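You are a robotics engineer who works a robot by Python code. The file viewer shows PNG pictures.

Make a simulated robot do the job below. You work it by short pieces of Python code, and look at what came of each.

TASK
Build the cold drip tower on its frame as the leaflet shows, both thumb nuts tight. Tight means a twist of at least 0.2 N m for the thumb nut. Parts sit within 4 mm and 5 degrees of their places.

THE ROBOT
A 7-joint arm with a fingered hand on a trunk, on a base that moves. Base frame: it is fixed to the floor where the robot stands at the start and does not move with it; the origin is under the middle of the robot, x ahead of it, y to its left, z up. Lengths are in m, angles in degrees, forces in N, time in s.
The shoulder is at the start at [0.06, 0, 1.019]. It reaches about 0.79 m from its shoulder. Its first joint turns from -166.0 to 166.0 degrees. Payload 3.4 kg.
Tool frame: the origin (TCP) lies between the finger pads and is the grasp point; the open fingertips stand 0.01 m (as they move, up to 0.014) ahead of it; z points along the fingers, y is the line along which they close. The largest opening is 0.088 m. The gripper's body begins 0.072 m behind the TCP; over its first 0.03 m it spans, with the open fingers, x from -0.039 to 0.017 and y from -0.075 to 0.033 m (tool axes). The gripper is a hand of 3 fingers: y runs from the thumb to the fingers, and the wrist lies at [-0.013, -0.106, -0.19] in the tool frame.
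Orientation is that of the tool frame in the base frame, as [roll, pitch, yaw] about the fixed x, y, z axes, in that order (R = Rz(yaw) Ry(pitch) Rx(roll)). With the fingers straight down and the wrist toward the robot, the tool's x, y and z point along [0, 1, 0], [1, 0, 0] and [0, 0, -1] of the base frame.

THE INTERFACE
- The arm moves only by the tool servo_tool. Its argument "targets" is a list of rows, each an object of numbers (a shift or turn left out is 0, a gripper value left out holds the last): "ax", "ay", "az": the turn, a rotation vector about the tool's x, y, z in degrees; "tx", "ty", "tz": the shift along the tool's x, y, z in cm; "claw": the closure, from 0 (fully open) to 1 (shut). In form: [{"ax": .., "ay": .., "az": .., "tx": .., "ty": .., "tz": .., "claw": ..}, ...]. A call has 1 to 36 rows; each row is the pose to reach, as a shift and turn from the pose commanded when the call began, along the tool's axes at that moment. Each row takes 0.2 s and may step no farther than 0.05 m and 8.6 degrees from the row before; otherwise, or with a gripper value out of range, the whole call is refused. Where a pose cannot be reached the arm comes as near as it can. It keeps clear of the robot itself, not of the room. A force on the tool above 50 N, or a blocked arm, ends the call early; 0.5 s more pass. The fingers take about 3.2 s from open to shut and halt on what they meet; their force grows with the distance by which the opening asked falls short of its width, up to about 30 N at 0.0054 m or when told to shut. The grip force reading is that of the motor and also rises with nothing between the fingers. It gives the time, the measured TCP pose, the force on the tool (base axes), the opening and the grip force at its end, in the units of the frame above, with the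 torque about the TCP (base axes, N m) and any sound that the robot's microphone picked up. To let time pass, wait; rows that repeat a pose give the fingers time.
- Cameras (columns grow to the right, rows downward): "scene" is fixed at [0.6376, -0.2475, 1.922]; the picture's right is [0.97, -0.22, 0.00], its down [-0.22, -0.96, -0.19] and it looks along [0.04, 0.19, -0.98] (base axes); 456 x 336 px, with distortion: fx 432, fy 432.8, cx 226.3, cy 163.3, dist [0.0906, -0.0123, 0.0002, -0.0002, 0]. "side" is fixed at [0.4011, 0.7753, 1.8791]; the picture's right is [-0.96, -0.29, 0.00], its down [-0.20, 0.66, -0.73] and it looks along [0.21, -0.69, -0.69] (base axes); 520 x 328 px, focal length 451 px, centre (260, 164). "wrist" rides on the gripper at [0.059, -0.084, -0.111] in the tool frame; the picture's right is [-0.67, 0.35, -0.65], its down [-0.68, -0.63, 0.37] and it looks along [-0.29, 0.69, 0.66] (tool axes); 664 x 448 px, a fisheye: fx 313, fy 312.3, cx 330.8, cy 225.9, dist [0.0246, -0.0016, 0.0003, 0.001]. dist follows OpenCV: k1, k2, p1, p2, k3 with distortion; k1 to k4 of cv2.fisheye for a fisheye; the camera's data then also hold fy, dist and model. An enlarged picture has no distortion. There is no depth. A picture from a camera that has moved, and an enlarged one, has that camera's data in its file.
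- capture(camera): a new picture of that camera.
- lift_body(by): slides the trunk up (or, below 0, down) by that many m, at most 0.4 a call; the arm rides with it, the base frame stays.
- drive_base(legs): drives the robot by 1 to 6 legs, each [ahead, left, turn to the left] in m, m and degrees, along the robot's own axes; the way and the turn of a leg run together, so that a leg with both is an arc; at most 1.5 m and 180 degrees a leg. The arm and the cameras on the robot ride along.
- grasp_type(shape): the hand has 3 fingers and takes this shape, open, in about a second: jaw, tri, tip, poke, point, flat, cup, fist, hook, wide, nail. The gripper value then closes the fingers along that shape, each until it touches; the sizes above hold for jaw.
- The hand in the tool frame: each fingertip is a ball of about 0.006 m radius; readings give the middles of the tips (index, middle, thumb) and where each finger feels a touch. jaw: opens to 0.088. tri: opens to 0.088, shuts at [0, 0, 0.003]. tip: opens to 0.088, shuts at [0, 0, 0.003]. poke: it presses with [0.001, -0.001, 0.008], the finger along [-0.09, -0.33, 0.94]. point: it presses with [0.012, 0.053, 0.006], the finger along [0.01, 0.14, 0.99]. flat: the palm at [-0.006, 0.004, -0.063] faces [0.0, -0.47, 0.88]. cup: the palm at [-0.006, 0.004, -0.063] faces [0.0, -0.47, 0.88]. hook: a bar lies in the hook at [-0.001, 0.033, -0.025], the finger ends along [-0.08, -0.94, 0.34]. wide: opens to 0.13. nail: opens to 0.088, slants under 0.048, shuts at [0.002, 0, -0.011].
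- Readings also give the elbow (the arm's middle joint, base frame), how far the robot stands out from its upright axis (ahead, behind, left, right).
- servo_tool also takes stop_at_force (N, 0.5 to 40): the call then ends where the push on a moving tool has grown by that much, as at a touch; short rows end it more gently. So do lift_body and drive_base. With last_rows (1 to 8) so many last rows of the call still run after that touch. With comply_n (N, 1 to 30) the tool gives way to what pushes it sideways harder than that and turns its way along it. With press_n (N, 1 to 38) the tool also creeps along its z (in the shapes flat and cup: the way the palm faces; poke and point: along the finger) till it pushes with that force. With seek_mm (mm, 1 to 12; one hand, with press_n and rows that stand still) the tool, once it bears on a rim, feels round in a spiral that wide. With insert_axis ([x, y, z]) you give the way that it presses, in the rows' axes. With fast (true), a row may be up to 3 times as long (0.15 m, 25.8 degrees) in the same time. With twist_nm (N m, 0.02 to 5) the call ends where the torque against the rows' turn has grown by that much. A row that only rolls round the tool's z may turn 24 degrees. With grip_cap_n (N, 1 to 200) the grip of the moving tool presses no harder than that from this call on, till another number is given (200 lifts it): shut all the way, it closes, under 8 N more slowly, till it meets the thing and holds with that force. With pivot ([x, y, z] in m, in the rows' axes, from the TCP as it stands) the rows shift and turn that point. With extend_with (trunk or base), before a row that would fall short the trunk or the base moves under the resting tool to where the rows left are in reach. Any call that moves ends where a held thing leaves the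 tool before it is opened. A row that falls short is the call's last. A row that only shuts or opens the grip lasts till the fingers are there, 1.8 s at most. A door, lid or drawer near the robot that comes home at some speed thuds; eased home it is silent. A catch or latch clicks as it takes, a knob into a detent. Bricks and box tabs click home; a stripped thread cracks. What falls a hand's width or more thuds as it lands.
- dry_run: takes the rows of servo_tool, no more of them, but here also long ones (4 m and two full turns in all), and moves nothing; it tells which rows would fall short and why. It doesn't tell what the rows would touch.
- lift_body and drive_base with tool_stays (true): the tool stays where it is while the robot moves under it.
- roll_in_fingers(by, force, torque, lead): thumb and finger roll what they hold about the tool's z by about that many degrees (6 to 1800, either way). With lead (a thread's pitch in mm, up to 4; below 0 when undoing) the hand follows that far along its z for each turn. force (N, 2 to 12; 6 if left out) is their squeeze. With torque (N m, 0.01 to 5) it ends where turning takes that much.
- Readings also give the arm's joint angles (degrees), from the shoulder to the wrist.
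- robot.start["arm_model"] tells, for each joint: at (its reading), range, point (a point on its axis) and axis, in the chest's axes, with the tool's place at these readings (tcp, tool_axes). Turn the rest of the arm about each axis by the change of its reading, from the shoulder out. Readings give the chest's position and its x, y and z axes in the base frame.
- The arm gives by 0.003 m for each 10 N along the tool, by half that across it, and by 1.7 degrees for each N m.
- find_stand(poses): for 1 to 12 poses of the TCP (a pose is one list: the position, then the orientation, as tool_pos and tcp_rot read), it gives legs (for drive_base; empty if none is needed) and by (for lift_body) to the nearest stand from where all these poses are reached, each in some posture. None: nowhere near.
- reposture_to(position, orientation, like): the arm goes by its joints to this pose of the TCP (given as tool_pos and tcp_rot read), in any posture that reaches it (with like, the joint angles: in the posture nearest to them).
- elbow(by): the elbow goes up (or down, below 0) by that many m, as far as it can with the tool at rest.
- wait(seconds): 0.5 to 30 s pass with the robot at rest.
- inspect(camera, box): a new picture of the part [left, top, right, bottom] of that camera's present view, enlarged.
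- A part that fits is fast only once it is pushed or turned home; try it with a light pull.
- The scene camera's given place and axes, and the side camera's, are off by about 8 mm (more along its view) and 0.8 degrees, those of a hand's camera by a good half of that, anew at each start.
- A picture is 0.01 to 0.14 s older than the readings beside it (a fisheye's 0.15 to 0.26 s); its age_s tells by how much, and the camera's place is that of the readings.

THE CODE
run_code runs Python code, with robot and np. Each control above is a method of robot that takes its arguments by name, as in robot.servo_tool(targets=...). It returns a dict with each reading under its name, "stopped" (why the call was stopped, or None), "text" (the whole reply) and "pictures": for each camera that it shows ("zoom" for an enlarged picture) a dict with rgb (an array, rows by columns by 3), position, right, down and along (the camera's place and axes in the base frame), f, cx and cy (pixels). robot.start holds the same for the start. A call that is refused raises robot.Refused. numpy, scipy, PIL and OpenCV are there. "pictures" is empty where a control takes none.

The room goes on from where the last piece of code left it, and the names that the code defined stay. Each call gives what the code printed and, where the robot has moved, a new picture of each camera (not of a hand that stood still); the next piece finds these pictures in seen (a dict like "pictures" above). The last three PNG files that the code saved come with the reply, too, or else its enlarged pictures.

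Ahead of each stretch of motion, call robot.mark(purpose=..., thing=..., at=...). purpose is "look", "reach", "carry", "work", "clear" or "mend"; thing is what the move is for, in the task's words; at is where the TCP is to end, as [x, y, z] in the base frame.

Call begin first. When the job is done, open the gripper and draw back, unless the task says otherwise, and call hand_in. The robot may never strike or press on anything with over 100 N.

Request:
begin()

```text
The code runs in /workdir/runs/start0.
t: 0.0
tool_pos: [0.2858, -0.1657, 1.2355]
tcp_rot: [179.9, 0.1, 90.0]
wrist_force: [-0.7, 0.5, -0.3]
ft_torque: [-0.01, 0.04, 0.0]
width: 0.0875
grip_force: 0.1
shape: jaw
fingertips: [[0.0054, 0.0493, 0.0018], [-0.0091, 0.0503, 0.0026], [0.0002, -0.0498, 0.0007]]
joint angles: [40.6, -20.7, -9.3, 87.8, 24.2, 87.4, -45.7]
elbow: [0.0102, 0.0339, 1.2767]
trunk travel left (down, up): [-0.492, 0.098]
robot x, y, heading: [-0.0007, -0.0013, -0.2]
stands out: [0.351, 0.245, 0.24, 0.236]
chest position: [-0.0013, -0.0003, 1.0172]
chest axes: [[1.0, 0.0, 0.0008], [0.0, 1.0, -0.0004], [-0.0008, 0.0004, 1.0]]
at 0 s; pictures: scene, wrist, side
```

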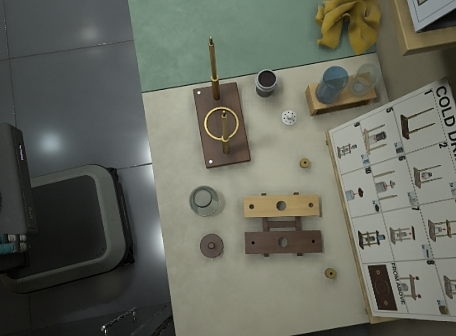

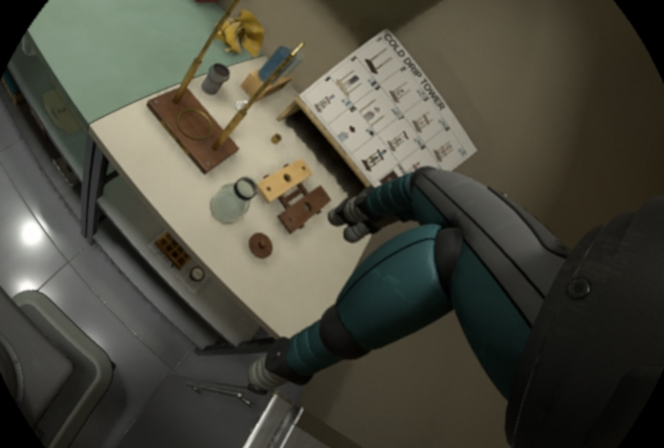

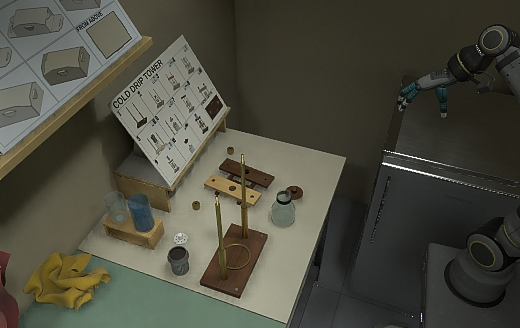

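```python
from PIL import Image
def sv(p,name,scale=1):
    im=Image.fromarray(p['rgb'] if isinstance(p,dict) else p)
    if scale!=1: im=im.resize((int(im.width*scale),int(im.height*scale)),Image.LANCZOS)
    im.save(name)
r=robot.inspect(camera='scene',box=[320,70,456,330]); print(r['text']); z=r['pictures']['zoom']; print(z['rgb'].shape, {k:v for k,v in z.items() if k!='rgb'})
sv(np.rot90(z['rgb']).copy(),'a.png')
r=robot.inspect(camera='wrist',box=[290,20,490,200]); sv(r['pictures']['zoom'],'b.png')
r=robot.inspect(camera='side',box=[100,30,240,190]); sv(r['pictures']['zoom'],'c.png')
print(robot.start.keys()); print(robot.start['arm_model'])
```

```text
1.30 times; it has an f, cx and cy of its own
(334, 456, 3) {'position': array([ 0.6376, -0.2475,  1.922 ]), 'right': array([ 0.9745, -0.2242,  0.    ]), 'down': array([-0.2201, -0.9566, -0.1908]), 'along': array([ 0.0428,  0.1859, -0.9816]), 'f': 563.6, 'cx': 152.0, 'cy': 120.4, 'age_s': 0.028}
dict_keys(['stopped', 'text', 't', 'tool_pos', 'tcp_rot', 'wrist_force', 'ft_torque', 'width', 'grip_force', 'shape', 'fingertips', 'joint angles', 'elbow', 'trunk travel left (down, up)', 'robot x, y, heading', 'stands out', 'chest position', 'chest axes', 'pictures', 'arm_model'])
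{'at': [40.64, -20.72, -9.32, 87.8, 24.22, 87.41, -45.65], 'range': [[-164.0, 164.0], [-84.0, 118.0], [-147.0, 147.0], [2.0, 147.0], [-164.0, 164.0], [-115.0, 115.0], [-172.0, 172.0]], 'point': [[0.0607, -0.0003, -0.1532], [0.0608, -0.0004, 0.0003], [0.0399, 0.0176, 0.0734], [0.0115, 0.0347, 0.2559], [0.0597, -0.0275, 0.3256], [0.1831, -0.1785, 0.4067], [0.2252, -0.1785, 0.3508]], 'axis': [[-0.0008, 0.0004, -1.0], [0.6513, 0.7588, -0.0002], [-0.2677, 0.2301, 0.9356], [0.7577, 0.6501, 0.0569], [0.5845, -0.7148, 0.3841], [0.5718, 0.6986, 0.43], [0.6015, -0.0006, -0.7989]], 'slides': [False, False, False, False, False, False, False], 'tcp': [0.289, -0.1659, 0.2169], 'tool_axes': [[0.0008, 1.0, -0.0002], [1.0, -0.0008, -0.0004], [-0.0004, -0.0002, -1.0]]}
at 0 s; pictures: a.png, b.png, c.png
```

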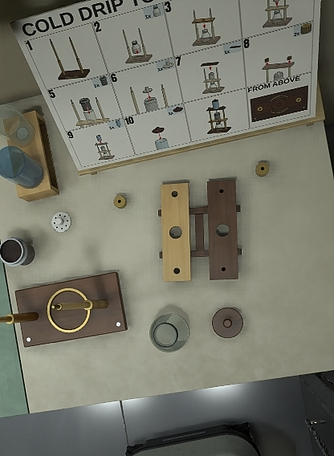

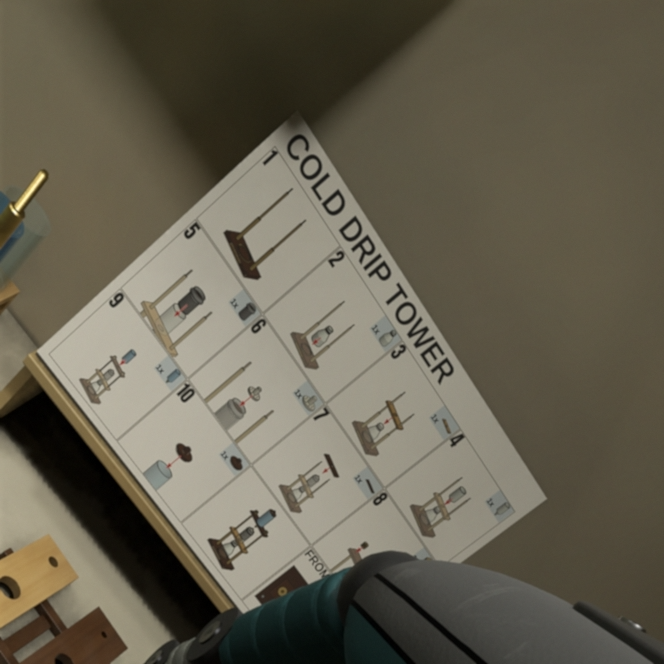

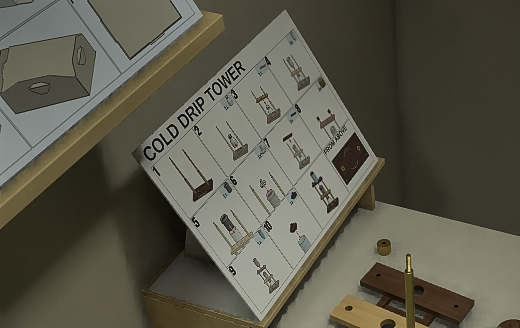

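```python
def zoom(cam,cx,cy,w,h=None):
    W,H={'scene':(456,336),'side':(520,328),'wrist':(664,448)}[cam]
    if h is None: h=w*H/W if cam!='wrist' else w
    l=max(0,min(W-w,cx-w/2)); t=max(0,min(H-h,cy-h/2))
    r=robot.inspect(camera=cam,box=[int(l),int(t),int(l+w),int(t+h)])
    return r['pictures']['zoom']
def mosaic(ims,n):
    h=max(i.shape[0] for i in ims); w=max(i.shape[1] for i in ims)
    rows=(len(ims)+n-1)//n
    M=np.zeros((h*rows,w*n,3),np.uint8)
    for k,i in enumerate(ims):
        M[(k//n)*h:(k//n)*h+i.shape[0],(k%n)*w:(k%n)*w+i.shape[1]]=i
    return M
for nm,cs in zip('abc',[[(418,125),(428,176),(440,230),(440,290)],[(376,137),(387,187),(400,237),(412,288)],[(346,147),(356,192),(370,238),(382,288)]]):
    ims=[np.rot90(zoom('scene',x,y,76)['rgb']) for x,y in cs]
    sv(mosaic(ims,4),nm+'.png',1.4)
```

```text
at 0 s; pictures: a.png, b.png, c.png
```

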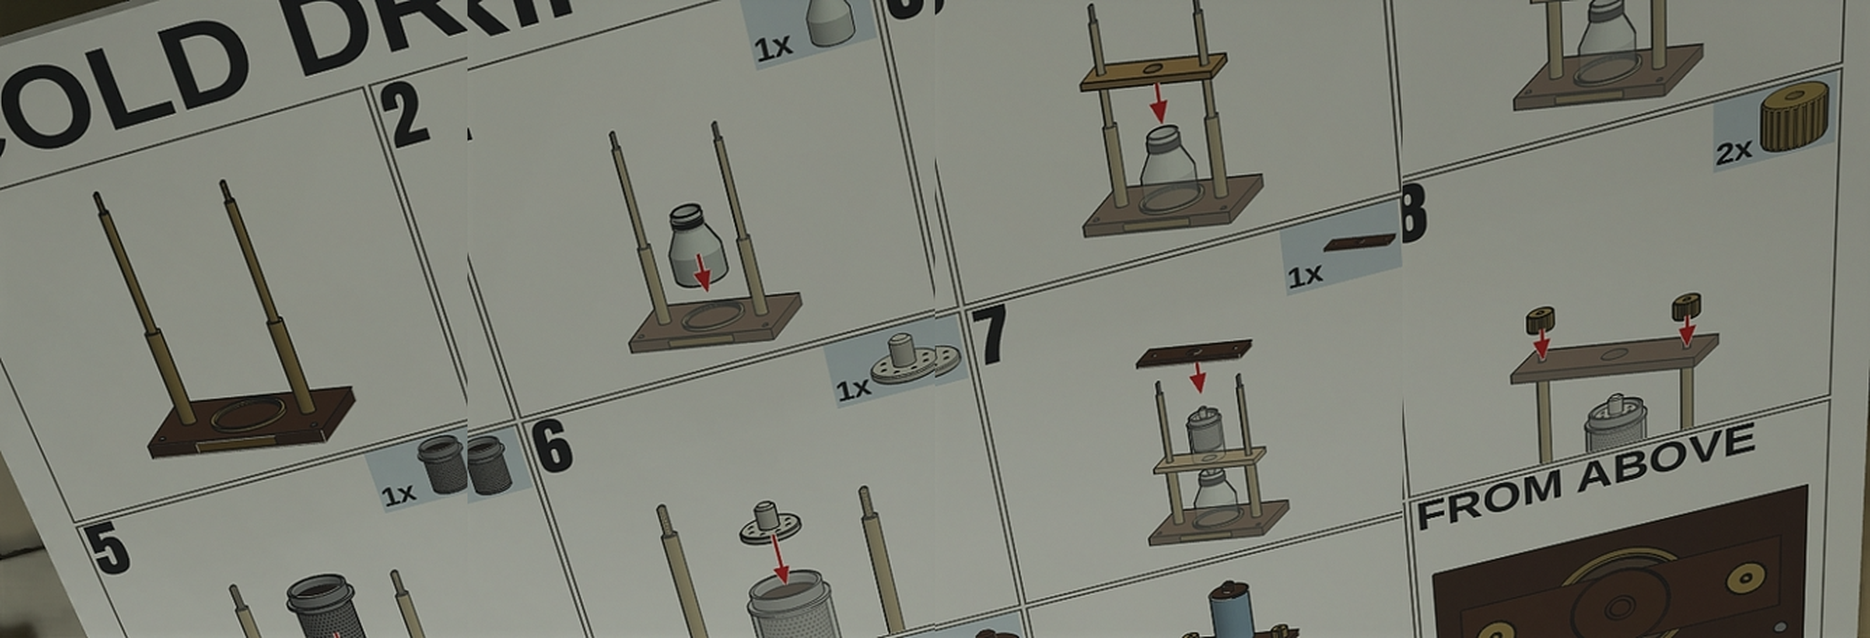

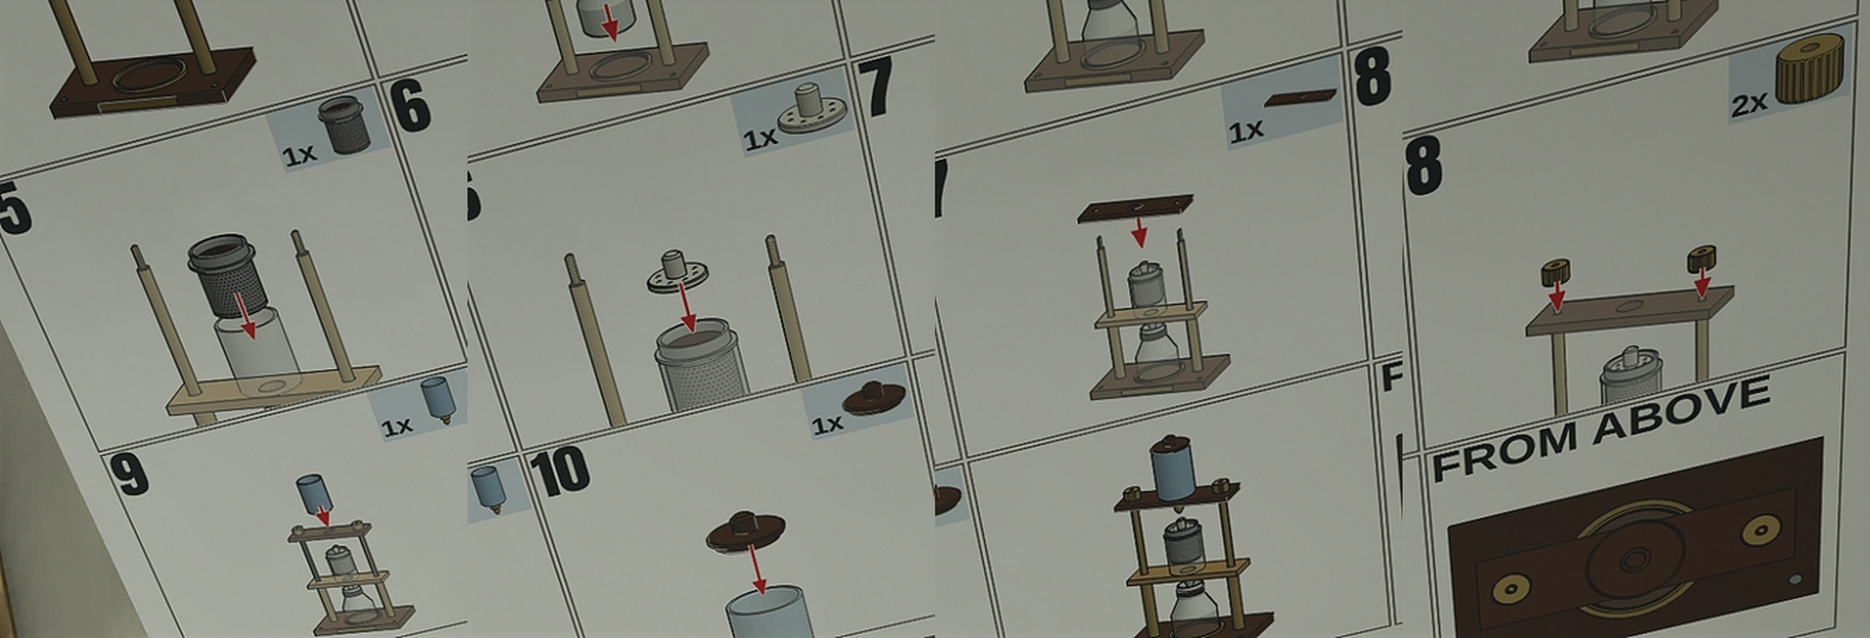

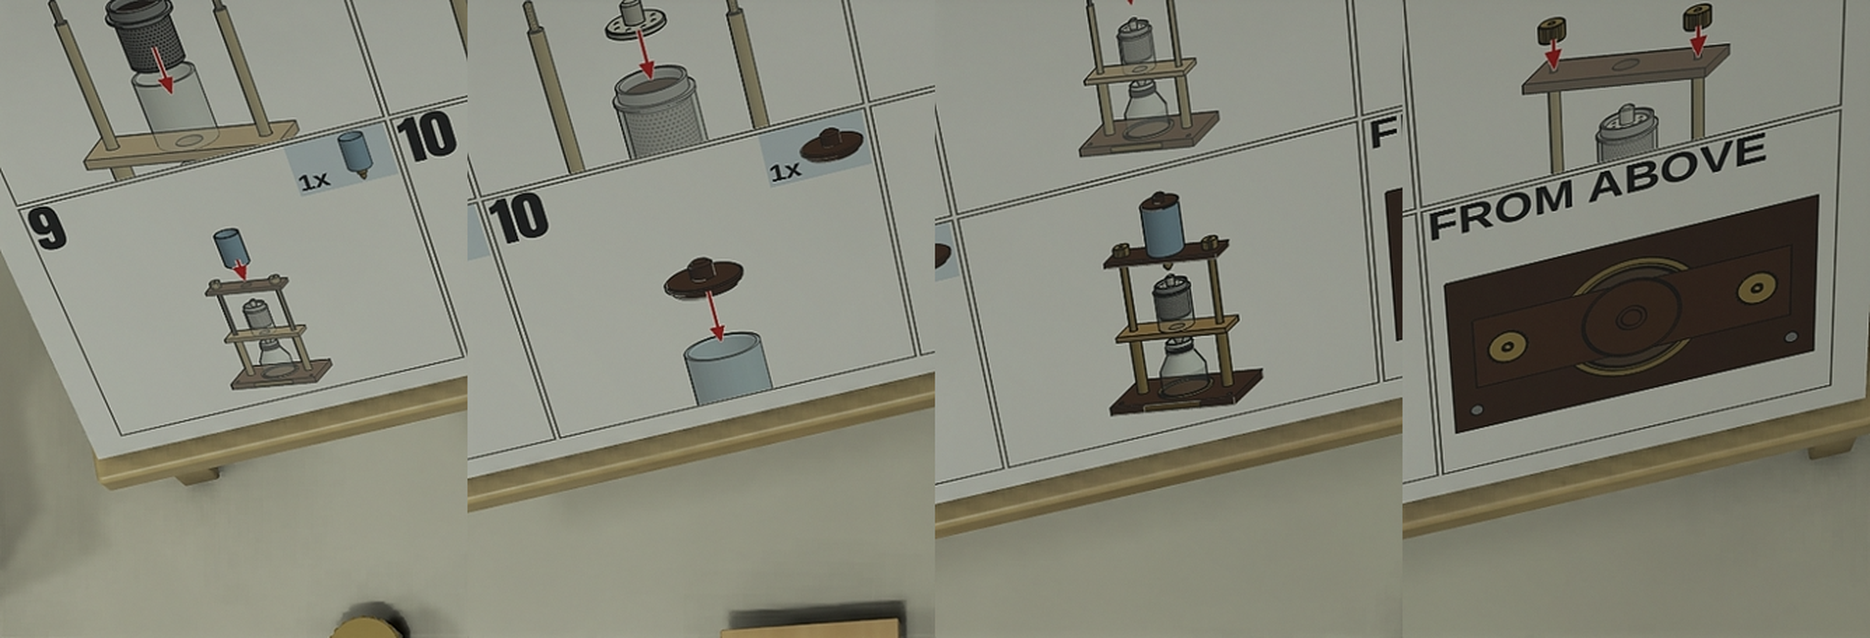

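```python
ims=[zoom('wrist',425,170,44)['rgb'],zoom('wrist',407,148,44)['rgb']]
sv(mosaic(ims,2),'a.png',1)
ims=[zoom('side',x,y,w)['rgb'] for x,y,w in [(135,220,86),(182,250,86),(285,208,86),(238,182,86),(235,262,120),(225,175,86)]]
sv(mosaic(ims,3),'b.png',1.25)
ims=[zoom('scene',x,y,w)['rgb'] for x,y,w in [(345,88,86),(276,97,86),(208,222,110),(283,224,100),(222,125,130),(215,70,100)]]
sv(mosaic(ims,3),'c.png',1.4)
```

```text
at 0 s; pictures: a.png, b.png, c.png
```

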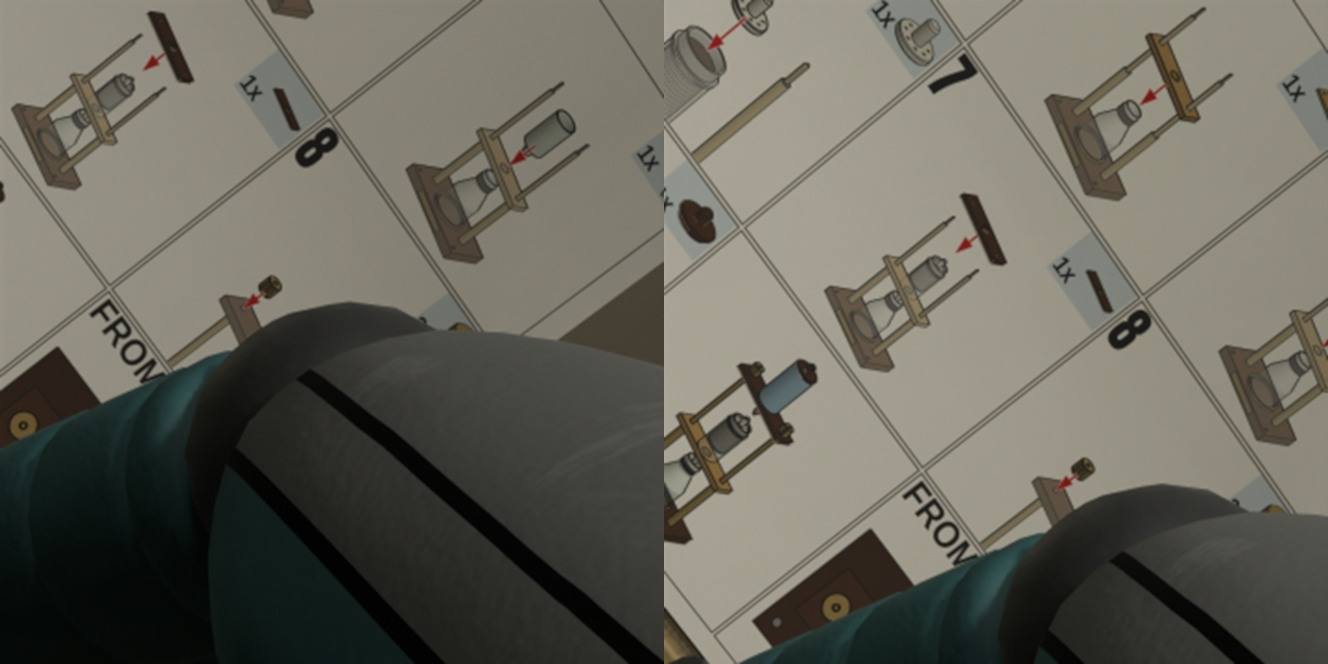

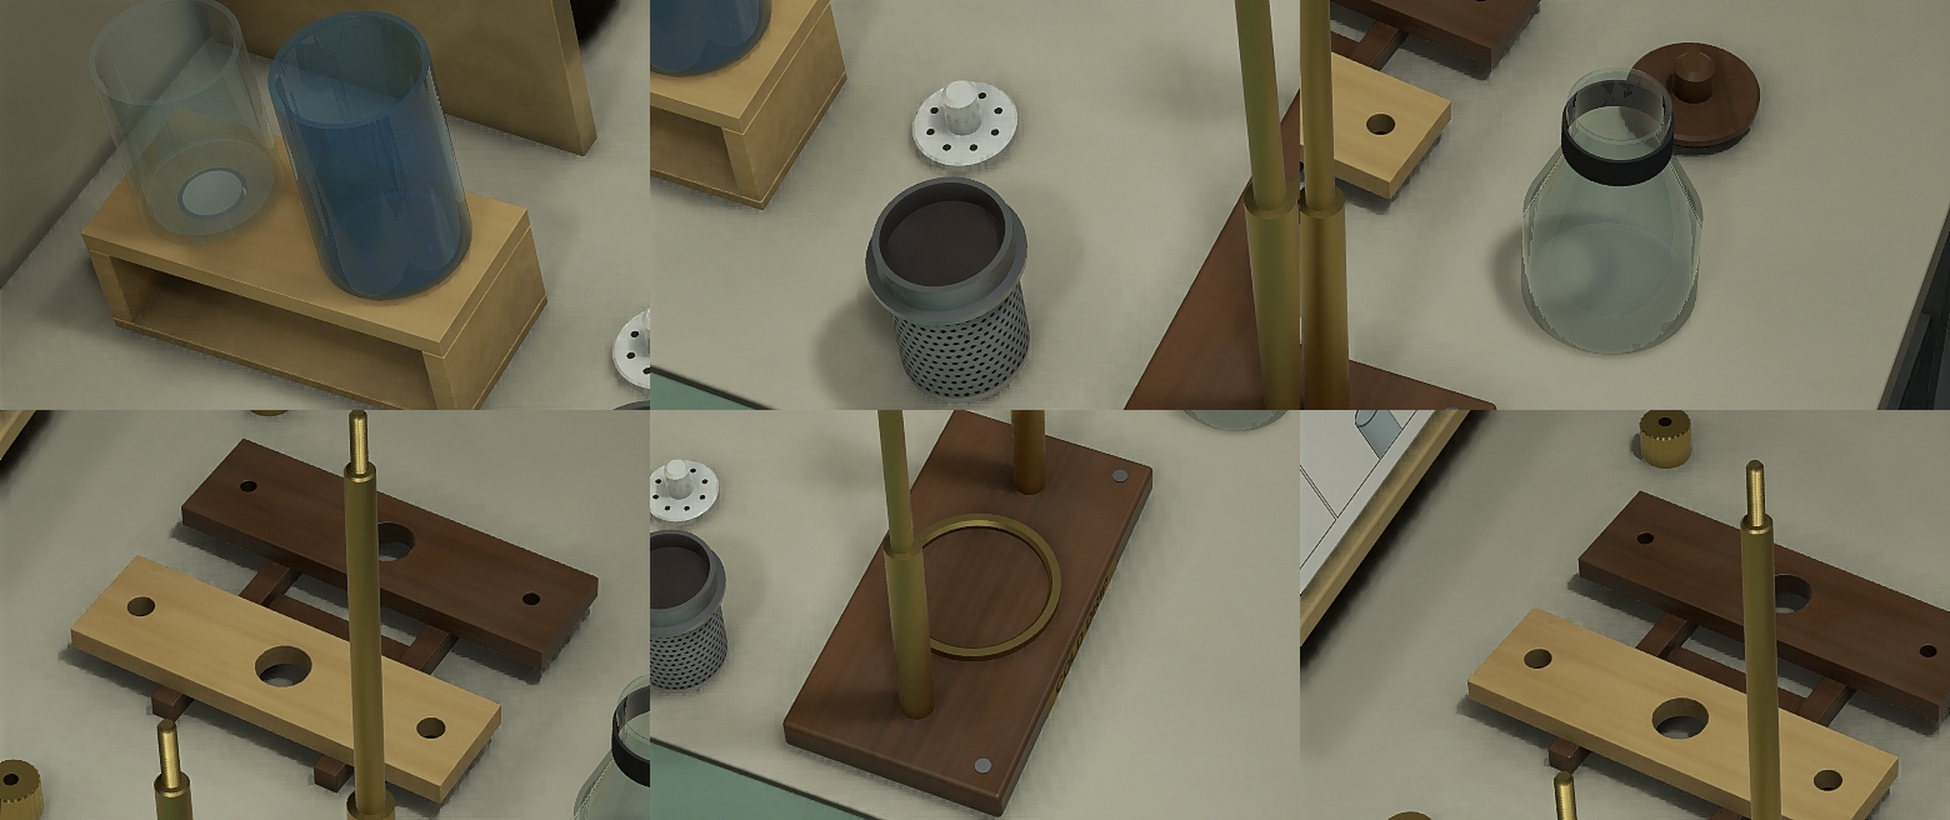

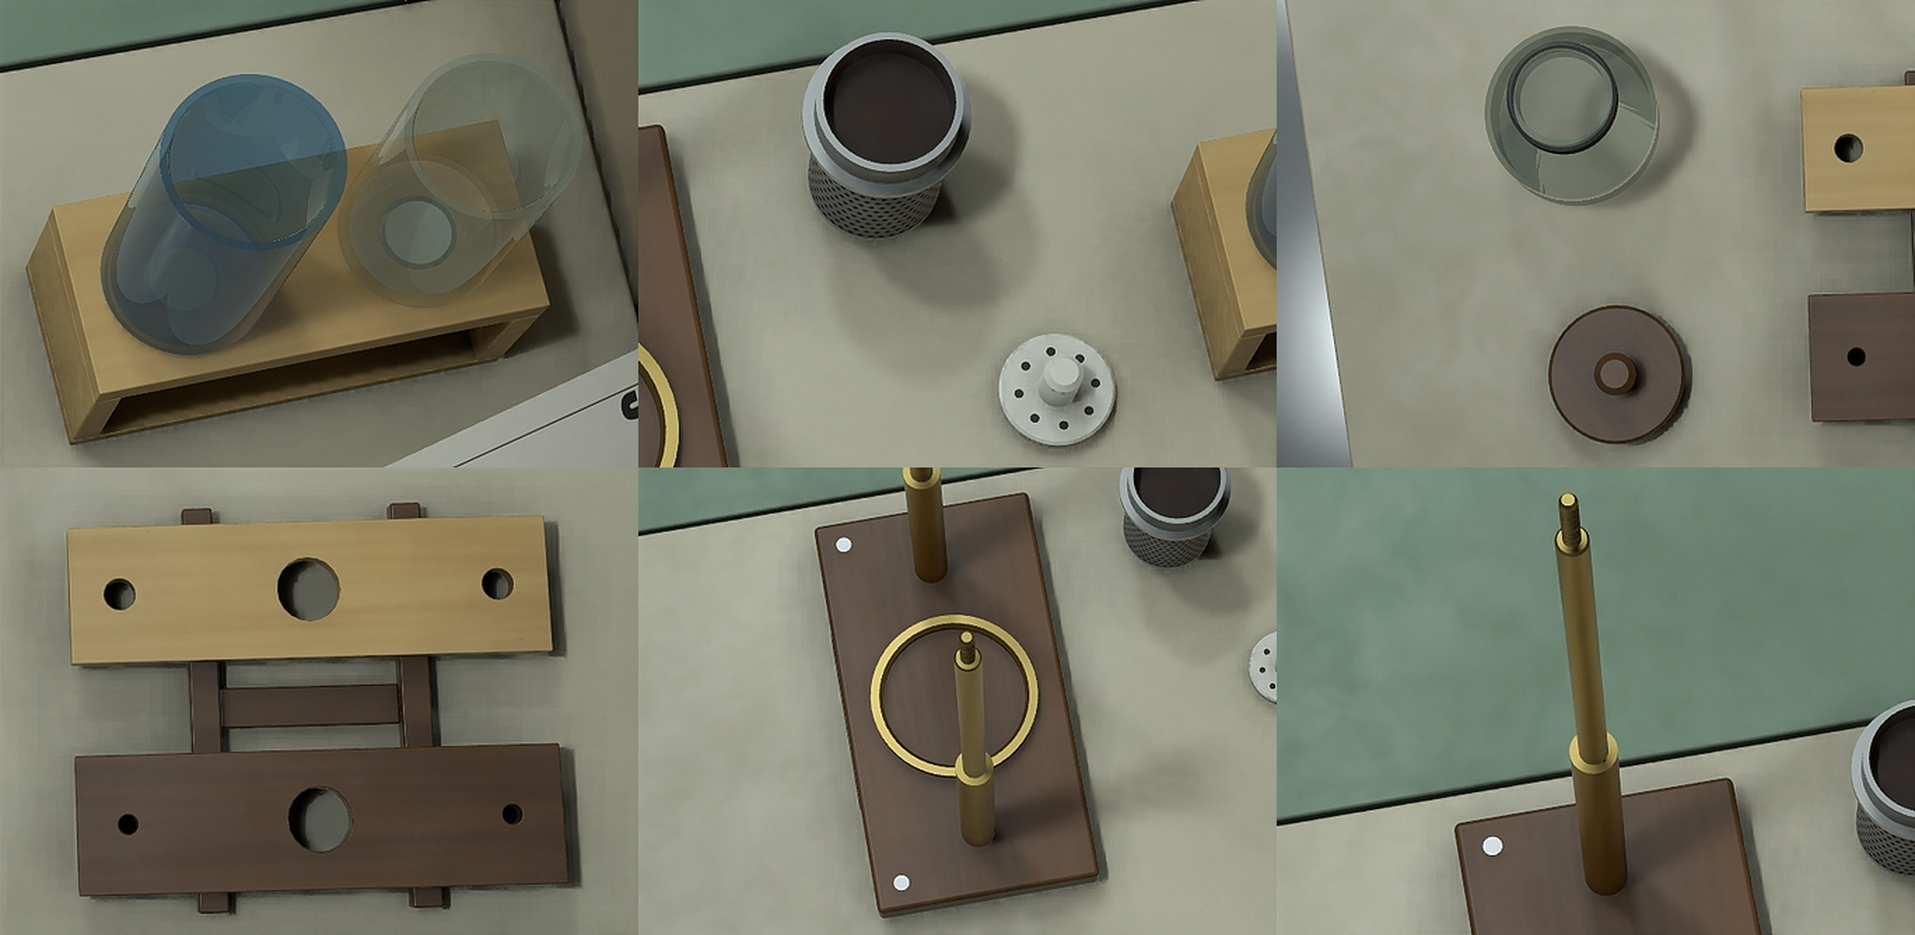

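```python
import cv2
from scipy.spatial.transform import Rotation as Rot, Slerp
from scipy.optimize import least_squares, minimize
from scipy import ndimage as ndi
from PIL import ImageDraw
np.set_printoptions(precision=4,suppress=True,linewidth=160)
P0=robot.start['pictures']
for c in P0: print(c,{k:v for k,v in P0[c].items() if k!='rgb'})
def Rc(p):
    M=np.array([p['right'],p['down'],p['along']],float).T
    u,s,vt=np.linalg.svd(M); return u@vt
def pix2cam(p,uv):
    uv=np.array(uv,float).reshape(-1,1,2)
    K=np.array([[p['f'],0,p['cx']],[0,p.get('fy',p['f']),p['cy']],[0,0,1.]])
    if p.get('dist') is not None:
        D=np.array(p['dist'],float)
        n=cv2.fisheye.undistortPoints(uv,K,D) if len(D)==4 else cv2.undistortPoints(uv,K,D)
        n=n.reshape(-1,2)
    else: n=(uv.reshape(-1,2)-[p['cx'],p['cy']])/p['f']
    d=np.c_[n,np.ones(len(n))]; return d/np.linalg.norm(d,axis=1)[:,None]
def cam2pix(p,X):
    X=np.array(X,float).reshape(-1,3)
    K=np.array([[p['f'],0,p['cx']],[0,p.get('fy',p['f']),p['cy']],[0,0,1.]])
    if p.get('dist') is not None:
        D=np.array(p['dist'],float)
        if len(D)==4:
            r=np.hypot(X[:,0],X[:,1])+1e-12; th=np.arctan2(r,X[:,2]); td=th*(1+D[0]*th**2+D[1]*th**4+D[2]*th**6+D[3]*th**8)
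            return np.c_[K[0,0]*td*X[:,0]/r+K[0,2],K[1,1]*td*X[:,1]/r+K[1,2]]
        return cv2.projectPoints(X,np.zeros(3),np.zeros(3),K,D)[0].reshape(-1,2)
    return X[:,:2]/X[:,2:]*p['f']+[p['cx'],p['cy']]
def tri_rays(rays):
    A=np.zeros((3,3));b=np.zeros(3)
    for o,d in rays:
        M=np.eye(3)-np.outer(d,d);A+=M;b+=M@o
    X=np.linalg.solve(A,b)
    return X,[np.linalg.norm(np.cross(X-o,d)) for o,d in rays]
rough={'postA':dict(scene=(211,38.5),side=(217,194),),
'postB':dict(scene=(224,112),side=(242.5,154.5),wrist=(302,44)),
'scrA':dict(scene=(198.5,92.5),side=(236.5,290),wrist=(152,103)),
'scrB':dict(scene=(210.5,161.5),side=(262,236),wrist=(205,167)),
'L1':dict(scene=(251.5,206.5),side=(252,197),wrist=(269,190)),
'L0':dict(scene=(281.5,206),side=(232.5,189),wrist=(286.5,178)),
'L2':dict(scene=(311,205),side=(213.5,181),wrist=(303.5,168)),
'D1':dict(scene=(253,243),side=(265.3,180)),
'D0':dict(scene=(283,242),side=(247.3,172.3)),
'D2':dict(scene=(313,241.5),side=(228,165)),
'nut1':dict(scene=(306,162.5),side=(196.5,204),wrist=(277,138)),
'nut2':dict(scene=(331,273),side=(230,149.5)),
'disc':dict(scene=(290,116),side=(180,235.3)),
'lid':dict(scene=(211,245.5),side=(294,190)),
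'basket':dict(scene=(266.5,78.5),side=(177.7,253),wrist=(219,70)),
'tank':dict(scene=(336,77.5),side=(138.3,202)),
'glass':dict(scene=(368.5,74.5),side=(114,199)),
'carafe':dict(scene=(202,197.5),side=(284,195),wrist=(247,186)),
}
PT={}
for k,v in rough.items():
    X,e=tri_rays([(np.array(P0[c]['position']),Rc(P0[c])@pix2cam(P0[c],uv)[0]) for c,uv in v.items() if c!='wrist'])
    PT[k]=X; w=P0['wrist']; print(k,X,np.round(e,4),cam2pix(w,(X-w['position'])@Rc(w)),v.get('wrist'))
z=zoom('wrist',286,178,80); print({k:v for k,v in z.items() if k!='rgb'},z['rgb'].shape)
```

```text
scene {'position': array([ 0.6376, -0.2475,  1.922 ]), 'right': array([ 0.9745, -0.2242,  0.    ]), 'down': array([-0.2201, -0.9566, -0.1908]), 'along': array([ 0.0428,  0.1859, -0.9816]), 'f': 432.0, 'cx': 226.3, 'cy': 163.3, 'fy': 432.8, 'dist': array([ 0.0906, -0.0123,  0.0002, -0.0002,  0.    ]), 'model': 'radial', 'age_s': 0.028}
wrist {'position': array([ 0.2026, -0.1059,  1.3458]), 'right': array([ 0.3477, -0.6697,  0.6562]), 'down': array([-0.6306, -0.685 , -0.365 ]), 'along': array([ 0.694 , -0.2868, -0.6605]), 'f': 313.0, 'cx': 330.8, 'cy': 225.9, 'fy': 312.3, 'dist': array([ 0.0246, -0.0016,  0.0003,  0.001 ]), 'model': 'fisheye', 'age_s': 0.213}
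side {'position': array([0.4011, 0.7753, 1.8791]), 'right': array([-0.9556, -0.2948,  0.    ]), 'down': array([-0.2024,  0.6562, -0.7269]), 'along': array([ 0.2143, -0.6946, -0.6867]), 'f': 450.6, 'cx': 260.0, 'cy': 164.0, 'age_s': 0.044}
postA [0.6968 0.1476 1.138 ] [0.0013 0.0013] [[250.2399 -19.2764]] None
postB [ 0.688  -0.0005  1.1316] [0.0022 0.0022] [[304.5588  40.4521]] (302, 44)
scrA [0.655  0.1734 0.7981] [0.0018 0.0018] [[156.4898 102.2736]] (152, 103)
scrB [ 0.6438 -0.021   0.7967] [0.0032 0.0032] [[210.1929 163.875 ]] (205, 167)
L1 [ 0.7211 -0.1613  0.7978] [0.0038 0.0038] [[271.4111 188.8051]] (269, 190)
L0 [ 0.7958 -0.1776  0.7964] [0.0054 0.0054] [[289.5328 177.6678]] (286.5, 178)
L2 [ 0.8696 -0.1923  0.7983] [0.0062 0.0062] [[305.519  167.2692]] (303.5, 168)
D1 [ 0.7032 -0.2521  0.7935] [0.0038 0.0038] [[293.4573 220.1675]] None
D0 [ 0.7754 -0.2673  0.7958] [0.0067 0.0067] [[310.0382 206.649 ]] None
D2 [ 0.8508 -0.2826  0.7956] [0.006 0.006] [[324.5422 194.6197]] None
nut1 [ 0.8855 -0.0814  0.7969] [0.0072 0.0072] [[280.0697 136.0341]] (277, 138)
nut2 [ 0.8746 -0.3672  0.7903] [0.0063 0.0063] [[345.9794 211.493 ]] None
disc [0.8786 0.0514 0.801 ] [0.0041 0.0041] [[246.3824 101.9773]] None
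lid [ 0.598  -0.234   0.7952] [0.0028 0.0028] [[267.6518 243.8766]] None
basket [0.8328 0.1475 0.8591] [0.003 0.003] [[222.2189  68.0703]] (219, 70)
tank [0.9739 0.0782 0.9479] [0.0053 0.0053] [[287.1347  50.6723]] None
glass [1.0574 0.0738 0.9288] [0.0055 0.0055] [[297.5318  50.9369]] None
carafe [ 0.6048 -0.1202  0.8866] [0.0024 0.0024] [[251.7618 186.347 ]] (247, 186)
{'position': array([ 0.2026, -0.1059,  1.3458]), 'right': array([ 0.3477, -0.6697,  0.6562]), 'down': array([-0.6306, -0.685 , -0.365 ]), 'along': array([ 0.694 , -0.2868, -0.6605]), 'f': 2460.6, 'cx': 700.6, 'cy': 726.5, 'age_s': 0.213} (664, 664, 3)
at 0 s; pictures: 031_zoom.png
```

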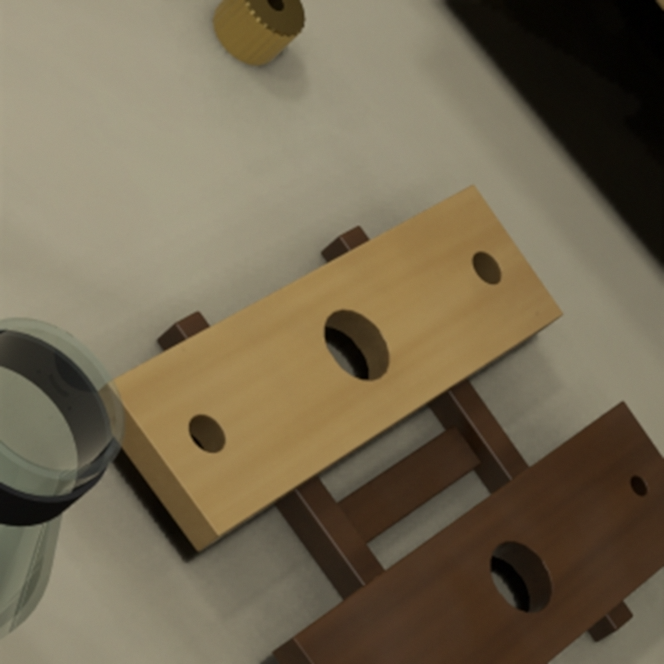

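```python
import os,glob,time
VIEWS={}
LAST=robot.start
CAL={c:np.zeros(6) for c in ('scene','side','wrist')}   # camera-frame corrections: shift(3), rotvec(3)
def pose_of(v,cal=None):
    c=(cal or CAL)[v['cam']]
    return v['pos']+v['R']@c[:3], v['R']@Rot.from_rotvec(c[3:]).as_matrix()
def snap(name,cam,pts=None,region=None,w=None):
    full=robot.capture(camera=cam)['pictures'][cam]
    v=dict(cam=cam,full=full,pos=np.array(full['position'],float),R=Rc(full),tiles=[],name=name,tcp=np.array(LAST['tool_pos']),rot=np.array(LAST['tcp_rot']))
    W={'scene':76,'side':86,'wrist':100}[cam] if w is None else w
    Hh=W*{'scene':336/456,'side':328/520,'wrist':1}[cam]
    cs=[]
    if region is not None:
        l,t,r_,b=region
        for x in np.linspace(l+W/2,r_-W/2,max(1,int(np.ceil((r_-l-W)/(W*.85)))+1)):
            for y in np.linspace(t+Hh/2,b-Hh/2,max(1,int(np.ceil((b-t-Hh)/(Hh*.85)))+1)): cs.append((x,y))
    if pts is not None:
        o,R=pose_of(v)
        for X in pts:
            X=PT[X] if isinstance(X,str) else np.array(X)
            uv=cam2pix(full,(X-o)@R)[0]
            if 0<=uv[0]<full['rgb'].shape[1] and 0<=uv[1]<full['rgb'].shape[0]: cs.append(tuple(uv))
    for x,y in cs:
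        try: v['tiles'].append(zoom(cam,x,y,W))
        except robot.Refused as e: print('refused',x,y,e)
    VIEWS[name]=v; return v
def sample(v,X):
    o,R=pose_of(v); sh=X.shape[:2]; Xc=(X.reshape(-1,3)-o)@R
    uv=cam2pix(v['full'],Xc).astype(np.float32).reshape(*sh,2)
    out=cv2.remap(v['full']['rgb'],uv[...,0]-.5,uv[...,1]-.5,cv2.INTER_CUBIC)
    best=np.zeros(sh)
    for t in v['tiles']:
        Xt=Xc@v['R'].T@Rc(t)
        uv=cam2pix(t,Xt).astype(np.float32).reshape(*sh,2); H,W=t['rgb'].shape[:2]
        m=np.minimum(np.minimum(uv[...,0]-1,W-1-uv[...,0]),np.minimum(uv[...,1]-1,H-1-uv[...,1]))
        m[Xt[:,2].reshape(sh)<=0]=-1
        s=m>best
        if s.any():
            im=cv2.remap(t['rgb'],uv[...,0]-.5,uv[...,1]-.5,cv2.INTER_CUBIC); out[s]=im[s]; best[s]=m[s]
    return out
def ortho(v,C,half,n=300):
    # picture: right = +x, up = +y
    g=(np.arange(n)+.5-n/2)*2*half/n
    X=np.zeros((n,n,3)); X[...,0]=C[0]+g[None,:]; X[...,1]=C[1]-g[:,None]; X[...,2]=C[2]
    return sample(v,X)
def vert(v,C,hw,z0,z1,ppm=4000):
    o,R=pose_of(v); d=np.array(C[:2])-o[:2]; d/=np.linalg.norm(d); r_=np.array([d[1],-d[0]])
    g=np.arange(-hw,hw,1/ppm)+.5/ppm; zz=np.arange(z1,z0,-1/ppm)-.5/ppm
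    X=np.zeros((len(zz),len(g),3)); X[...,0]=C[0]+g[None]*r_[0]; X[...,1]=C[1]+g[None]*r_[1]; X[...,2]=zz[:,None]
    return sample(v,X)
def lab(im,t):
    im=np.ascontiguousarray(im); cv2.putText(im,t,(3,13),cv2.FONT_HERSHEY_SIMPLEX,.45,(255,0,0),1,cv2.LINE_AA); return im
t0=time.time()
snap('S0','scene',region=(170,20,400,295)); snap('D0','side',region=(90,135,320,310)); snap('W0','wrist',region=(130,0,350,280))
print(time.time()-t0,[len(v['tiles']) for v in VIEWS.values()])
RAD=dict(postA=.003,postB=.003,scrA=.004,scrB=.004,L1=.0065,L2=.0065,L0=.0125,D1=.004,D2=.004,D0=.0125,nut1=.003,nut2=.003,disc=.007,lid=.006,basket=.0225,tank=.0275,glass=.0265,carafe=.021)
PT['ring']=np.array([.69,.074,.80]);RAD['ring']=.045
for nm,vn in zip('abc',['S0','D0','W0']):
    sv(mosaic([lab(ortho(VIEWS[vn],PT[k],RAD[k]+.02,260),k) for k in RAD],7),nm+'.png')
```

```text
14.35903811454773 [24, 12, 12]
at 0 s; pictures: a.png, b.png, c.png
```

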